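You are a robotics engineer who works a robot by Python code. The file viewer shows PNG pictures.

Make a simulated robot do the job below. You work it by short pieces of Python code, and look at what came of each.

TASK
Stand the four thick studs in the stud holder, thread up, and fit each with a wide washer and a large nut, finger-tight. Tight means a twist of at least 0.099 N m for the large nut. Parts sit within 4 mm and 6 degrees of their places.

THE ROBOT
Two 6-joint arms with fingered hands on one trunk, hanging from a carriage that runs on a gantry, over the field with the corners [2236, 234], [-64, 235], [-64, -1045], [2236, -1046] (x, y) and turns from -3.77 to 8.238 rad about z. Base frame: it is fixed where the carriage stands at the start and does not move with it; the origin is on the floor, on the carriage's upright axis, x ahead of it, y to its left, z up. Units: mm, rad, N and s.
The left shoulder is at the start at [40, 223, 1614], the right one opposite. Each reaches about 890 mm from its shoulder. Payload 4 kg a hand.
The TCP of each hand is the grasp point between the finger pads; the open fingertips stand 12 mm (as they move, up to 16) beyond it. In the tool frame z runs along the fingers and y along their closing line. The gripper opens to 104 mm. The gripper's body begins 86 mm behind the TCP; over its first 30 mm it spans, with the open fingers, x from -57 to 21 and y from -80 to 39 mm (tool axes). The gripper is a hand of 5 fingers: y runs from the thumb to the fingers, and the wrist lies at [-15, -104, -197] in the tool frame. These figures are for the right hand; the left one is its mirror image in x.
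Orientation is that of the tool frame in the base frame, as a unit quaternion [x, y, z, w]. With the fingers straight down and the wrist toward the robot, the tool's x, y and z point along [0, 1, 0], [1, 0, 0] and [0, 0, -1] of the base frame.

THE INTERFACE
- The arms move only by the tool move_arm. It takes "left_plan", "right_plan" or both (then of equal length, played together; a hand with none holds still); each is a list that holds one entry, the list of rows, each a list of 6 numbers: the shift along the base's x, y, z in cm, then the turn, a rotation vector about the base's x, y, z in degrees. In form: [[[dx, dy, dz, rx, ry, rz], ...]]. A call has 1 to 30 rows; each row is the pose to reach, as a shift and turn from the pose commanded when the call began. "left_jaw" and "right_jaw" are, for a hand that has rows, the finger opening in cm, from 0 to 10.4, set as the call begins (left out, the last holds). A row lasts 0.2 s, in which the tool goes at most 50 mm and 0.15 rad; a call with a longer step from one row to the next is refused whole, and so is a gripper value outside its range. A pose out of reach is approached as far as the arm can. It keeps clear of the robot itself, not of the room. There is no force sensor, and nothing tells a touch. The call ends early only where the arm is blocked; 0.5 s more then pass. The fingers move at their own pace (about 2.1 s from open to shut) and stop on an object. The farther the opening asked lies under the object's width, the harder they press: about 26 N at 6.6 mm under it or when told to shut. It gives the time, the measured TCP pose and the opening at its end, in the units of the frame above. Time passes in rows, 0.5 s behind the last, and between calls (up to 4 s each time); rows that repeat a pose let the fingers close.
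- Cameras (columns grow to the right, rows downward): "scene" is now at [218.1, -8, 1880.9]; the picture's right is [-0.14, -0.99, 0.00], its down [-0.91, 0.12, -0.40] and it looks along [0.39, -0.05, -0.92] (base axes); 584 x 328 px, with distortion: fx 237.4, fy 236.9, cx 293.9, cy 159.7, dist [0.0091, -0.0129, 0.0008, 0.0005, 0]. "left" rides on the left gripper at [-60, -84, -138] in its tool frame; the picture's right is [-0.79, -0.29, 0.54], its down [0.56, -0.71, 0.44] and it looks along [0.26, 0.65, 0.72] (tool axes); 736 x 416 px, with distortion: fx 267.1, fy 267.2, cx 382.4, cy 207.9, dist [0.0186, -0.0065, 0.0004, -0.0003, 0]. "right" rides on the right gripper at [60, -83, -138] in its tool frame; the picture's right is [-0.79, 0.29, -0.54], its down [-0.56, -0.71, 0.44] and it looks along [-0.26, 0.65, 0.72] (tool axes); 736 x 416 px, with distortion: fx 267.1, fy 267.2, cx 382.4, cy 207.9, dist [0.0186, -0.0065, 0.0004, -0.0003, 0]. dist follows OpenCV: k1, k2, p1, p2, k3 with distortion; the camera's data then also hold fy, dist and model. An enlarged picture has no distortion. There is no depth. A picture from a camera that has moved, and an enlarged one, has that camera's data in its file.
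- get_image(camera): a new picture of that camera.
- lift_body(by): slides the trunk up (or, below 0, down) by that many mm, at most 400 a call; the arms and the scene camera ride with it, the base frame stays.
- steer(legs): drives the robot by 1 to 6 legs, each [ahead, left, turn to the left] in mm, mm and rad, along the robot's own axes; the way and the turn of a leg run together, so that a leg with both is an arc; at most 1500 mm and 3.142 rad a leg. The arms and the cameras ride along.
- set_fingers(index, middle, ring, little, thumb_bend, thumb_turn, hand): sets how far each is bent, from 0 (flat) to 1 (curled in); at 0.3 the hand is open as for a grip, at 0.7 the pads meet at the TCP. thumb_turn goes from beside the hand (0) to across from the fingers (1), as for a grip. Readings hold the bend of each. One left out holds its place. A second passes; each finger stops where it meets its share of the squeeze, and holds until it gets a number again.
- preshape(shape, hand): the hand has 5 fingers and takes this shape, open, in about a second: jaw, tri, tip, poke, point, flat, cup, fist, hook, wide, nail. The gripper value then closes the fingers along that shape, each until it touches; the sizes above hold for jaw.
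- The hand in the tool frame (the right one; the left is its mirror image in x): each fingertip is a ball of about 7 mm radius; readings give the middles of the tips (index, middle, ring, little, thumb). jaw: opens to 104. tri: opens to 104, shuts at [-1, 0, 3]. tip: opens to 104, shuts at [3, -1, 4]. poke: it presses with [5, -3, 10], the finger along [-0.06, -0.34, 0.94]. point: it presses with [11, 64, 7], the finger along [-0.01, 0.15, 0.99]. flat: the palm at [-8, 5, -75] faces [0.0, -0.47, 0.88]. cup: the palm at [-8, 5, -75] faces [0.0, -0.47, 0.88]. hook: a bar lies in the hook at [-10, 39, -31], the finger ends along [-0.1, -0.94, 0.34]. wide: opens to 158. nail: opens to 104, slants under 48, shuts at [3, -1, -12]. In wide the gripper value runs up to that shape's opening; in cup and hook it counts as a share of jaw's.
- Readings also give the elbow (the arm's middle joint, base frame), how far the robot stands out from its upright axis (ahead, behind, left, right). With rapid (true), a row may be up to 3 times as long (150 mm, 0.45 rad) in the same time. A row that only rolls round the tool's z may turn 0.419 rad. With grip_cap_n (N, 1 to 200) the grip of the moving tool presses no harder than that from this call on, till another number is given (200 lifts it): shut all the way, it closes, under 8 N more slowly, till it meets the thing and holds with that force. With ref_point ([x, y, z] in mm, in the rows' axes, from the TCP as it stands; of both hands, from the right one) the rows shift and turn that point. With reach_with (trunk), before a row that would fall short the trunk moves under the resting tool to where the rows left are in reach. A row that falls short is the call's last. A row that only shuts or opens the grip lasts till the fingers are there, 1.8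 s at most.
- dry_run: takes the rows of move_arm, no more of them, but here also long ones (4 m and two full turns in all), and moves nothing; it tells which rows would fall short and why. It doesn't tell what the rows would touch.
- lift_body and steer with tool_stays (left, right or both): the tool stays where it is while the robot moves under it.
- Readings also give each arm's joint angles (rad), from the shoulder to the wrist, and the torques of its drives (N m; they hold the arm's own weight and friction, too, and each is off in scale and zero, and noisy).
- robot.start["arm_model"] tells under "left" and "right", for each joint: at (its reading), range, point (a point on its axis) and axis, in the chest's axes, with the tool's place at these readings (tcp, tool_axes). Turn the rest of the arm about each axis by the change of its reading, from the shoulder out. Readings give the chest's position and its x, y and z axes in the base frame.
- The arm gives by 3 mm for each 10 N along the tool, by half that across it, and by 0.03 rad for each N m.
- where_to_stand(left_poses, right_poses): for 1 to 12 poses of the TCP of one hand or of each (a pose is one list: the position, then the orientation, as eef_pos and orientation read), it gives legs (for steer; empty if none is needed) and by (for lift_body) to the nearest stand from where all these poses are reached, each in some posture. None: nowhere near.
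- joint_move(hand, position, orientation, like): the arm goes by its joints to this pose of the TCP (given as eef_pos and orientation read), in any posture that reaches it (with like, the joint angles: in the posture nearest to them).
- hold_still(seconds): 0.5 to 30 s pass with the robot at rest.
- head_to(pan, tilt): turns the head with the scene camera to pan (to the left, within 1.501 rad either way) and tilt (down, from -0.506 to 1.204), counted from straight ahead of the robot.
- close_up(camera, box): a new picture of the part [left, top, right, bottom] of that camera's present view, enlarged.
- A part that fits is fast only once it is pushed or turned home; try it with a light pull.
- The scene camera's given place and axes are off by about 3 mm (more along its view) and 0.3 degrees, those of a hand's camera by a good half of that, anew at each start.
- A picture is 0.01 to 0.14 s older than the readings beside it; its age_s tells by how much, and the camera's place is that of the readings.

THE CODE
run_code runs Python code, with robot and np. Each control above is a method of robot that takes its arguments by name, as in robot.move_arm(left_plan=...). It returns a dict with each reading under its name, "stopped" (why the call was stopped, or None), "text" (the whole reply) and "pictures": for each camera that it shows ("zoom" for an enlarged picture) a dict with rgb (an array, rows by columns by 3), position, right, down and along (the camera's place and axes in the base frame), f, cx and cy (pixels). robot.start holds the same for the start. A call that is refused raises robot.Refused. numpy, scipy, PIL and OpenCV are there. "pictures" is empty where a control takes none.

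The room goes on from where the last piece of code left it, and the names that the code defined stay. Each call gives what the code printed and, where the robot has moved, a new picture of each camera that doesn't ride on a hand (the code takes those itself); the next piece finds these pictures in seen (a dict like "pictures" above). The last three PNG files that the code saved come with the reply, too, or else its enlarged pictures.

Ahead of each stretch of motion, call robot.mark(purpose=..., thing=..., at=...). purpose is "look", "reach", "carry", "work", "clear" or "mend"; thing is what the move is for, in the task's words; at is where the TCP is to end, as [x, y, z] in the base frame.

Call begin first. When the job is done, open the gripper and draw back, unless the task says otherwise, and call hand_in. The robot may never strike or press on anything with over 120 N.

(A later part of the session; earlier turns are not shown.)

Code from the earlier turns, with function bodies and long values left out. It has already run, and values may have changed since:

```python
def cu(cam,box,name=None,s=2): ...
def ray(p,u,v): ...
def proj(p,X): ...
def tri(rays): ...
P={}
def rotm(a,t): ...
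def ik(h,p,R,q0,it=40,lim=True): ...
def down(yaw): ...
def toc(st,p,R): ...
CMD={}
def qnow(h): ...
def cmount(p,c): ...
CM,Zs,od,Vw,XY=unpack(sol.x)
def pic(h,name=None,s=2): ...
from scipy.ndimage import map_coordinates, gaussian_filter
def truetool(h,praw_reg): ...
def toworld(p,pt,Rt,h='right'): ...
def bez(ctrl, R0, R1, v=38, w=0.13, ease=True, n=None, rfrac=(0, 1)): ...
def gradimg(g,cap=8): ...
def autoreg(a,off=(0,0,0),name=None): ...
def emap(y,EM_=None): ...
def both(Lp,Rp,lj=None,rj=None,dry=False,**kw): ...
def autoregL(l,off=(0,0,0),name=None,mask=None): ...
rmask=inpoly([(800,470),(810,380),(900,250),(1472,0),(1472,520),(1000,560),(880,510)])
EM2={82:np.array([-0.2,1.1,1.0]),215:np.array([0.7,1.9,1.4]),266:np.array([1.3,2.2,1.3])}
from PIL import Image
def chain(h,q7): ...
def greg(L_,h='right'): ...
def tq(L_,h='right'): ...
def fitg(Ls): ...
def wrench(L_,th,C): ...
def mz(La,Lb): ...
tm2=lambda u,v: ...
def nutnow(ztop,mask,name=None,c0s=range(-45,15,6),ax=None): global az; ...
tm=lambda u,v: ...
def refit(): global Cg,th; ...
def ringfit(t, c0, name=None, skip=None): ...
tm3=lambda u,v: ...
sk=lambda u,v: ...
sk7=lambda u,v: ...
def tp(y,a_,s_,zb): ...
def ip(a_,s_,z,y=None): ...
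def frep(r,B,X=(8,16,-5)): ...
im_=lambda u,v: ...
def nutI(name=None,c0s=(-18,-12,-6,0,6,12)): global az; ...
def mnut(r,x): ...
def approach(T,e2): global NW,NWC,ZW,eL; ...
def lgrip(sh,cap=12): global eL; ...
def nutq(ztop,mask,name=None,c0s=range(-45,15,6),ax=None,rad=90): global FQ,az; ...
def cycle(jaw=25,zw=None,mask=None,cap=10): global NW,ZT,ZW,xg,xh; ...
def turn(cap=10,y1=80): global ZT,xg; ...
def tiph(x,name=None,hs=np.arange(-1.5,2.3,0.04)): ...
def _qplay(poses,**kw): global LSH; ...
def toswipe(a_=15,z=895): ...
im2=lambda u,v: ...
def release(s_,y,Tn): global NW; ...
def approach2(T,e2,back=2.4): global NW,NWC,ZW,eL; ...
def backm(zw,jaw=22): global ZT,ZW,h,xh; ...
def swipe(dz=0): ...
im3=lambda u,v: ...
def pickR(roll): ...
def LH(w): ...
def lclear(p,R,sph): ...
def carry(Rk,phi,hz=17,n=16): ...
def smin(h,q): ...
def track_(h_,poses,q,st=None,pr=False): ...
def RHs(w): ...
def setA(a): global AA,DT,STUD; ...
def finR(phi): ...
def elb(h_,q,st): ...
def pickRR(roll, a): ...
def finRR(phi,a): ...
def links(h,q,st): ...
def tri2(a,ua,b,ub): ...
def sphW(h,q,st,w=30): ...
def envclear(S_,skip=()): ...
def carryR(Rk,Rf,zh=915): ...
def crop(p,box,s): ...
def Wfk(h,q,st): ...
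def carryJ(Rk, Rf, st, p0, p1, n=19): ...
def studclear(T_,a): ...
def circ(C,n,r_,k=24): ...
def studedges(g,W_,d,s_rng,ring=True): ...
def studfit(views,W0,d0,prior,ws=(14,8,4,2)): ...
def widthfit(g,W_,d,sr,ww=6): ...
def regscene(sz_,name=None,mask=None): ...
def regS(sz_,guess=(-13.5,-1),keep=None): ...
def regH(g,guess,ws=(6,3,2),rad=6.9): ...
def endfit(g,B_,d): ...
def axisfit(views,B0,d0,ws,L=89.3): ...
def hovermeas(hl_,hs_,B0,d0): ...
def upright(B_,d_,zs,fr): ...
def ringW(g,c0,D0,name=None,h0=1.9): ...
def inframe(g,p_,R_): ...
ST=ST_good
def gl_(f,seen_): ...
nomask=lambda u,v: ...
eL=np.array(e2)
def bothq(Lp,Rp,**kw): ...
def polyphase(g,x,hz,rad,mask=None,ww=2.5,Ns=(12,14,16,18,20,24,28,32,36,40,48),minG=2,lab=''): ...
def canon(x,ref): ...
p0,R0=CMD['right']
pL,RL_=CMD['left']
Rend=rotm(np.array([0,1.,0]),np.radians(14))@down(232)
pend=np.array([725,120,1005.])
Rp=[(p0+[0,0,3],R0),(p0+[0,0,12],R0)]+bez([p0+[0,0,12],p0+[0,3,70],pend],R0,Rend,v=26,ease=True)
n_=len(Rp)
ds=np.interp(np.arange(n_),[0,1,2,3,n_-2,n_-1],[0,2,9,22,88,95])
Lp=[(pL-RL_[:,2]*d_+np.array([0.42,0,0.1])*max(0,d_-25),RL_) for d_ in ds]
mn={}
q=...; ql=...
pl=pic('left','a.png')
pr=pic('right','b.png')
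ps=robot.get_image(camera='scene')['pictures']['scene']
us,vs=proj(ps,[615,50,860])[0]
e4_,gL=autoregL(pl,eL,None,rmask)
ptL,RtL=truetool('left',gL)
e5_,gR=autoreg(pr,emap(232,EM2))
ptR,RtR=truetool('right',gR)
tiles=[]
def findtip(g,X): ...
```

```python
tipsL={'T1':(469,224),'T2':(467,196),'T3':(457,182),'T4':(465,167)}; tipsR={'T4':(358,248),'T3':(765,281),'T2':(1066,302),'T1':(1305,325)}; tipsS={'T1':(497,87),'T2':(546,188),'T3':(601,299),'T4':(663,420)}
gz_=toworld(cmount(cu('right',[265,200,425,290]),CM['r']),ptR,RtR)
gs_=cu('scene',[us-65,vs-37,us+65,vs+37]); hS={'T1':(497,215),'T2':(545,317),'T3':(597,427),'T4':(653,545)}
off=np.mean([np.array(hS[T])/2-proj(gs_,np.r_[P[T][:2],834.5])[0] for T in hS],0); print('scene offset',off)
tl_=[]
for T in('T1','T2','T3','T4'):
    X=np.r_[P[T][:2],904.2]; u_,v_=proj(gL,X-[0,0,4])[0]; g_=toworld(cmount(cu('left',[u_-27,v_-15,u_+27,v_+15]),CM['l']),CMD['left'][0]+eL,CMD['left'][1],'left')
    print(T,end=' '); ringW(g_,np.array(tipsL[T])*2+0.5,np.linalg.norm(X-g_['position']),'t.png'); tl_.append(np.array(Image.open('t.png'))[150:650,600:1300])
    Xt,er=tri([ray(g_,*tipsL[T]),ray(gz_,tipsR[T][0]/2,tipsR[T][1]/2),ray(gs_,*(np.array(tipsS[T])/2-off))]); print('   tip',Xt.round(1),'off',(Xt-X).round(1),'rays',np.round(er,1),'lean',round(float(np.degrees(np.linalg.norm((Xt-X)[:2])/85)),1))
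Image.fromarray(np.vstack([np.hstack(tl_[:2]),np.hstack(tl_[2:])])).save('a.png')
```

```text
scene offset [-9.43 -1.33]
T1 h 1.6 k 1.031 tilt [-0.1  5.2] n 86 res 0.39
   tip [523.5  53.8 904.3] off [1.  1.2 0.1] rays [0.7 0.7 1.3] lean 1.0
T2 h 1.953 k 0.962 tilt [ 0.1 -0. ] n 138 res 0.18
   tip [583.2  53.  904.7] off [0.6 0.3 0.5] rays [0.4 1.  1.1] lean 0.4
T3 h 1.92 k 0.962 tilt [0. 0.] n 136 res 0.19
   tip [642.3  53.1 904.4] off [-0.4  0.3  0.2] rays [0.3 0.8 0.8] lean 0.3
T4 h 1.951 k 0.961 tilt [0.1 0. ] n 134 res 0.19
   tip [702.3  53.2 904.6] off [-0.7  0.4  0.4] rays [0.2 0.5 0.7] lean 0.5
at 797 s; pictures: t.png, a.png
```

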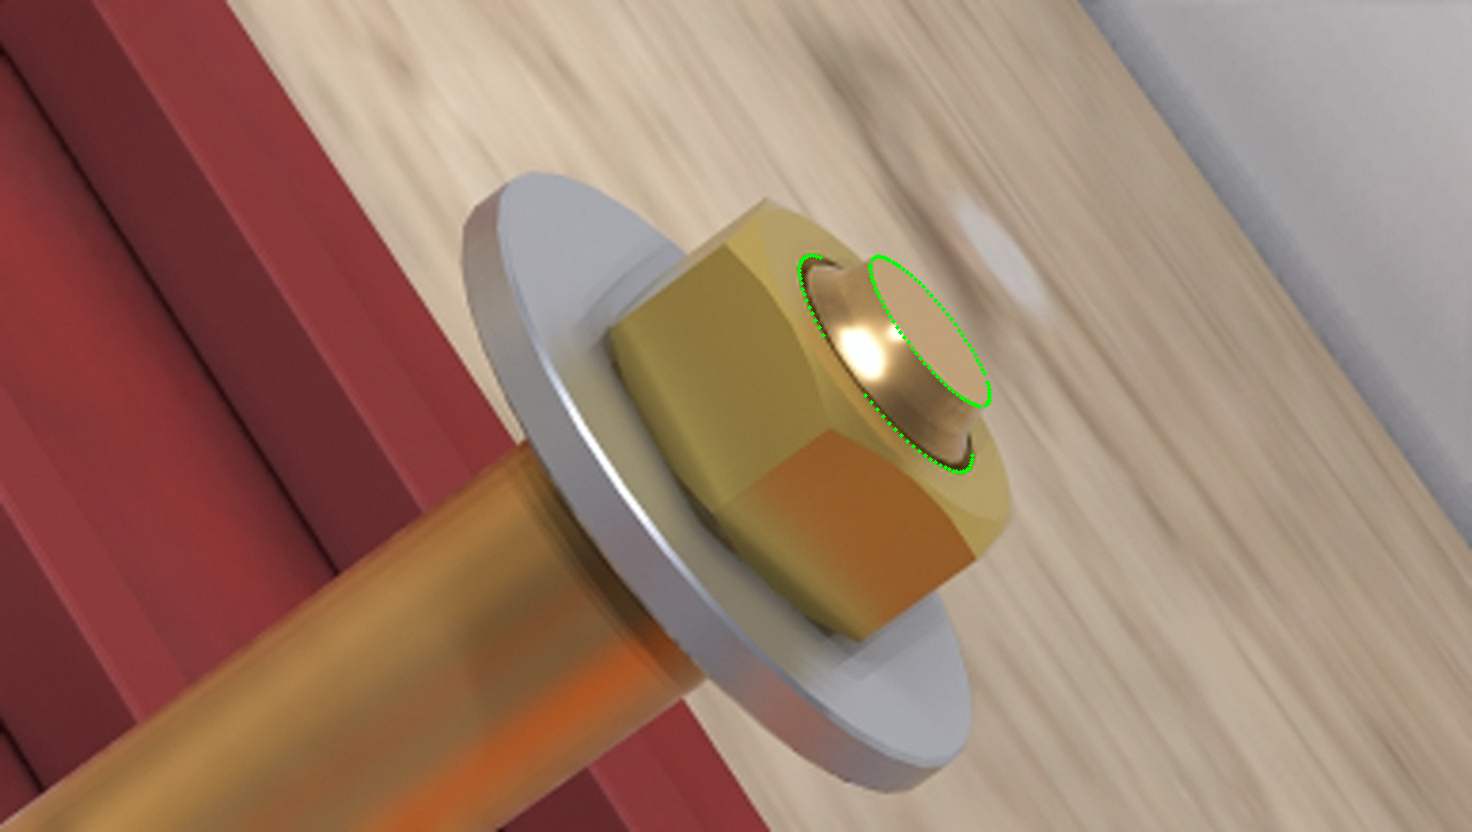

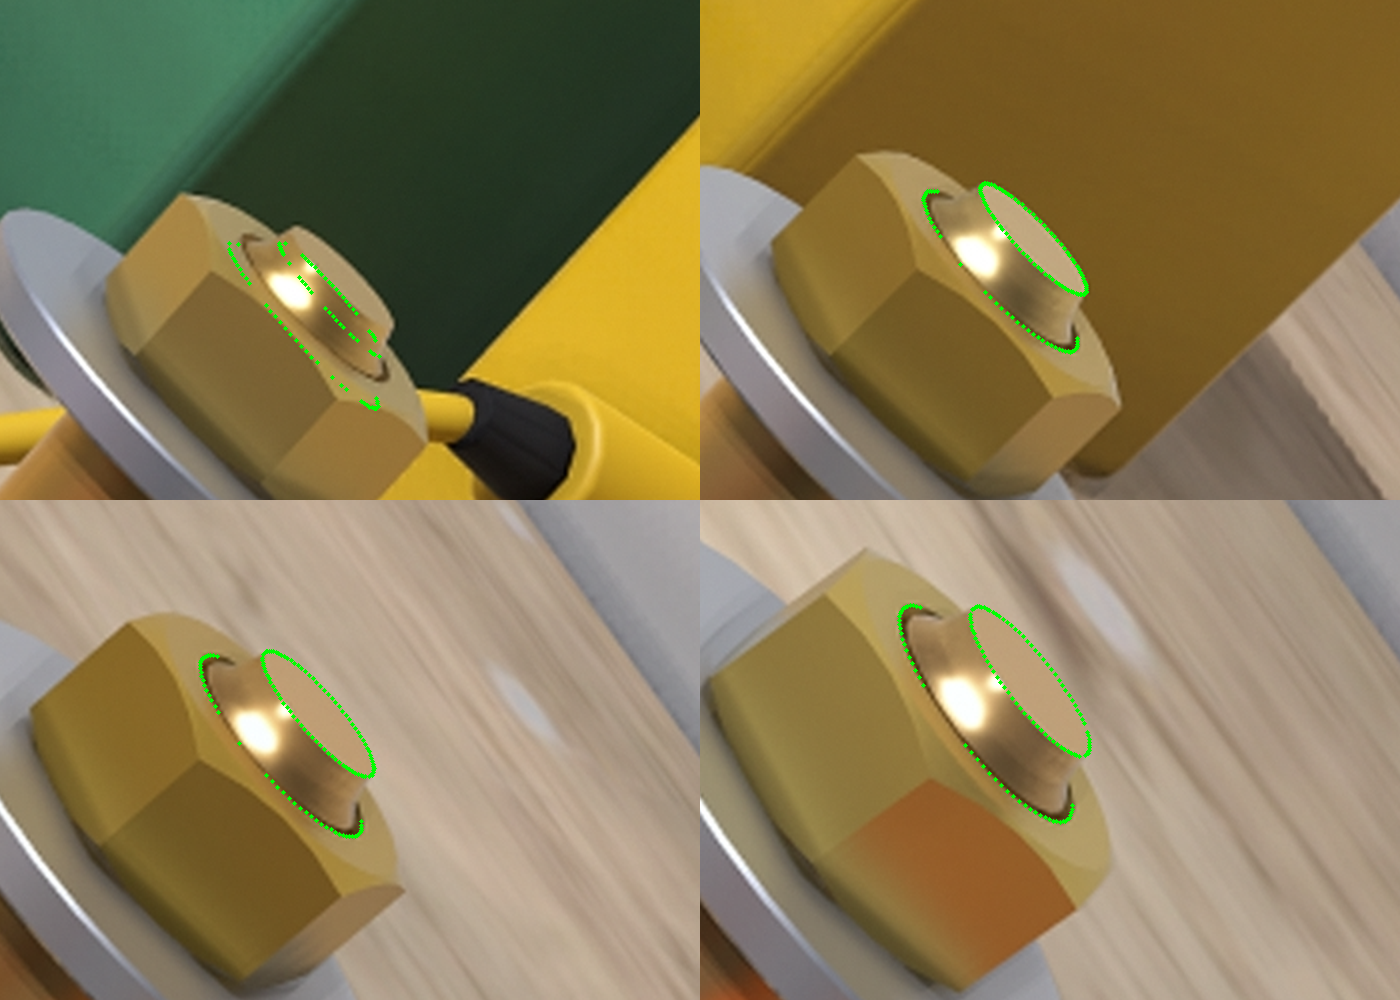

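```python
X=np.r_[P['T1'][:2],904.2]; u_,v_=proj(gL,X-[0,0,4])[0]; g_=toworld(cmount(cu('left',[u_-27,v_-15,u_+27,v_+15]),CM['l']),CMD['left'][0]+eL,CMD['left'][1],'left')
ringW(g_,(942,428),np.linalg.norm(X-g_['position']),'a.png')
```

```text
h 1.931 k 0.962 tilt [0.2 0.1] n 141 res 0.19
at 797 s; pictures: a.png
```

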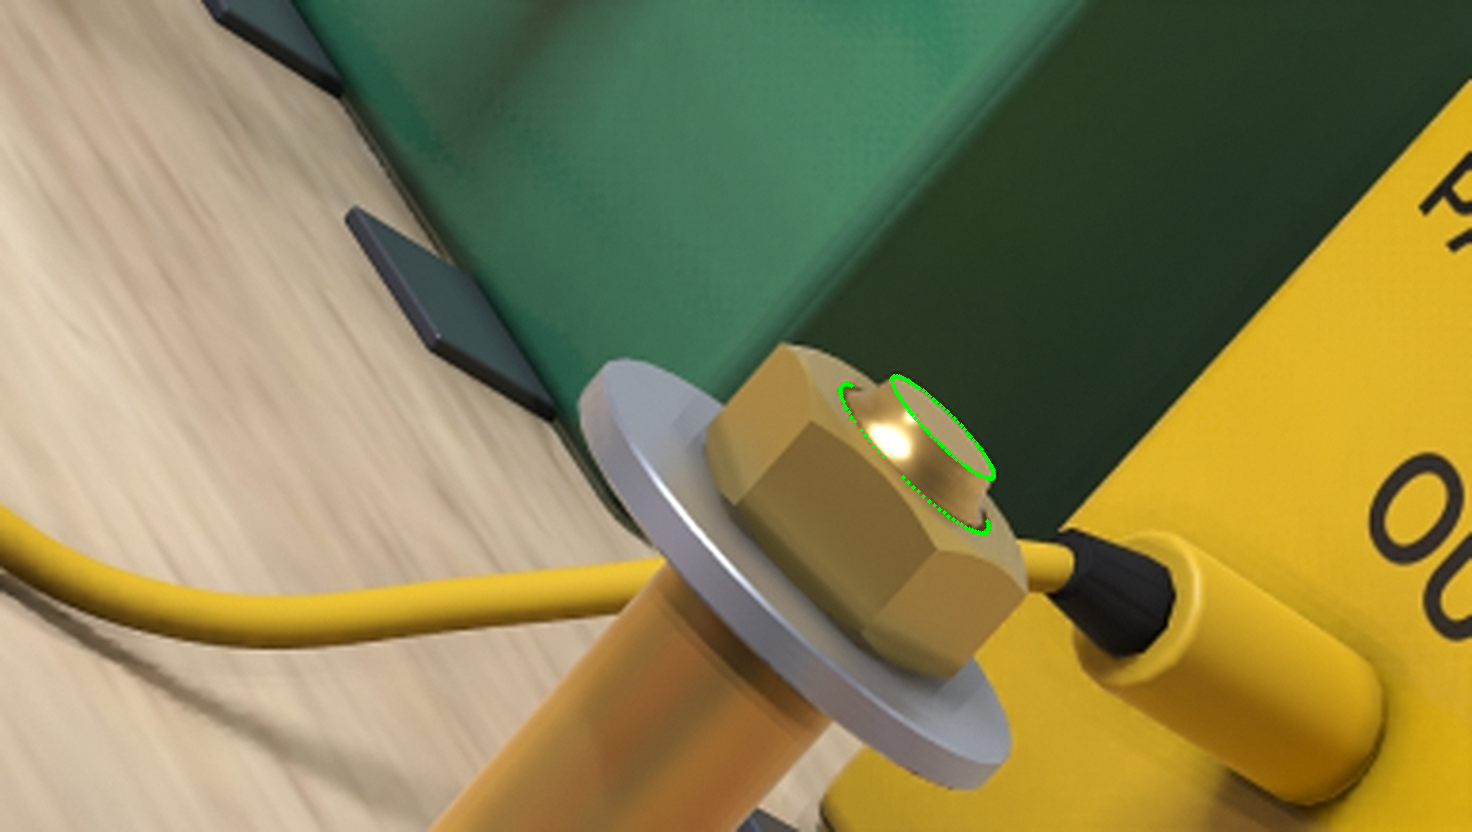

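Request:
hand_in()

```text
Handed in.
```

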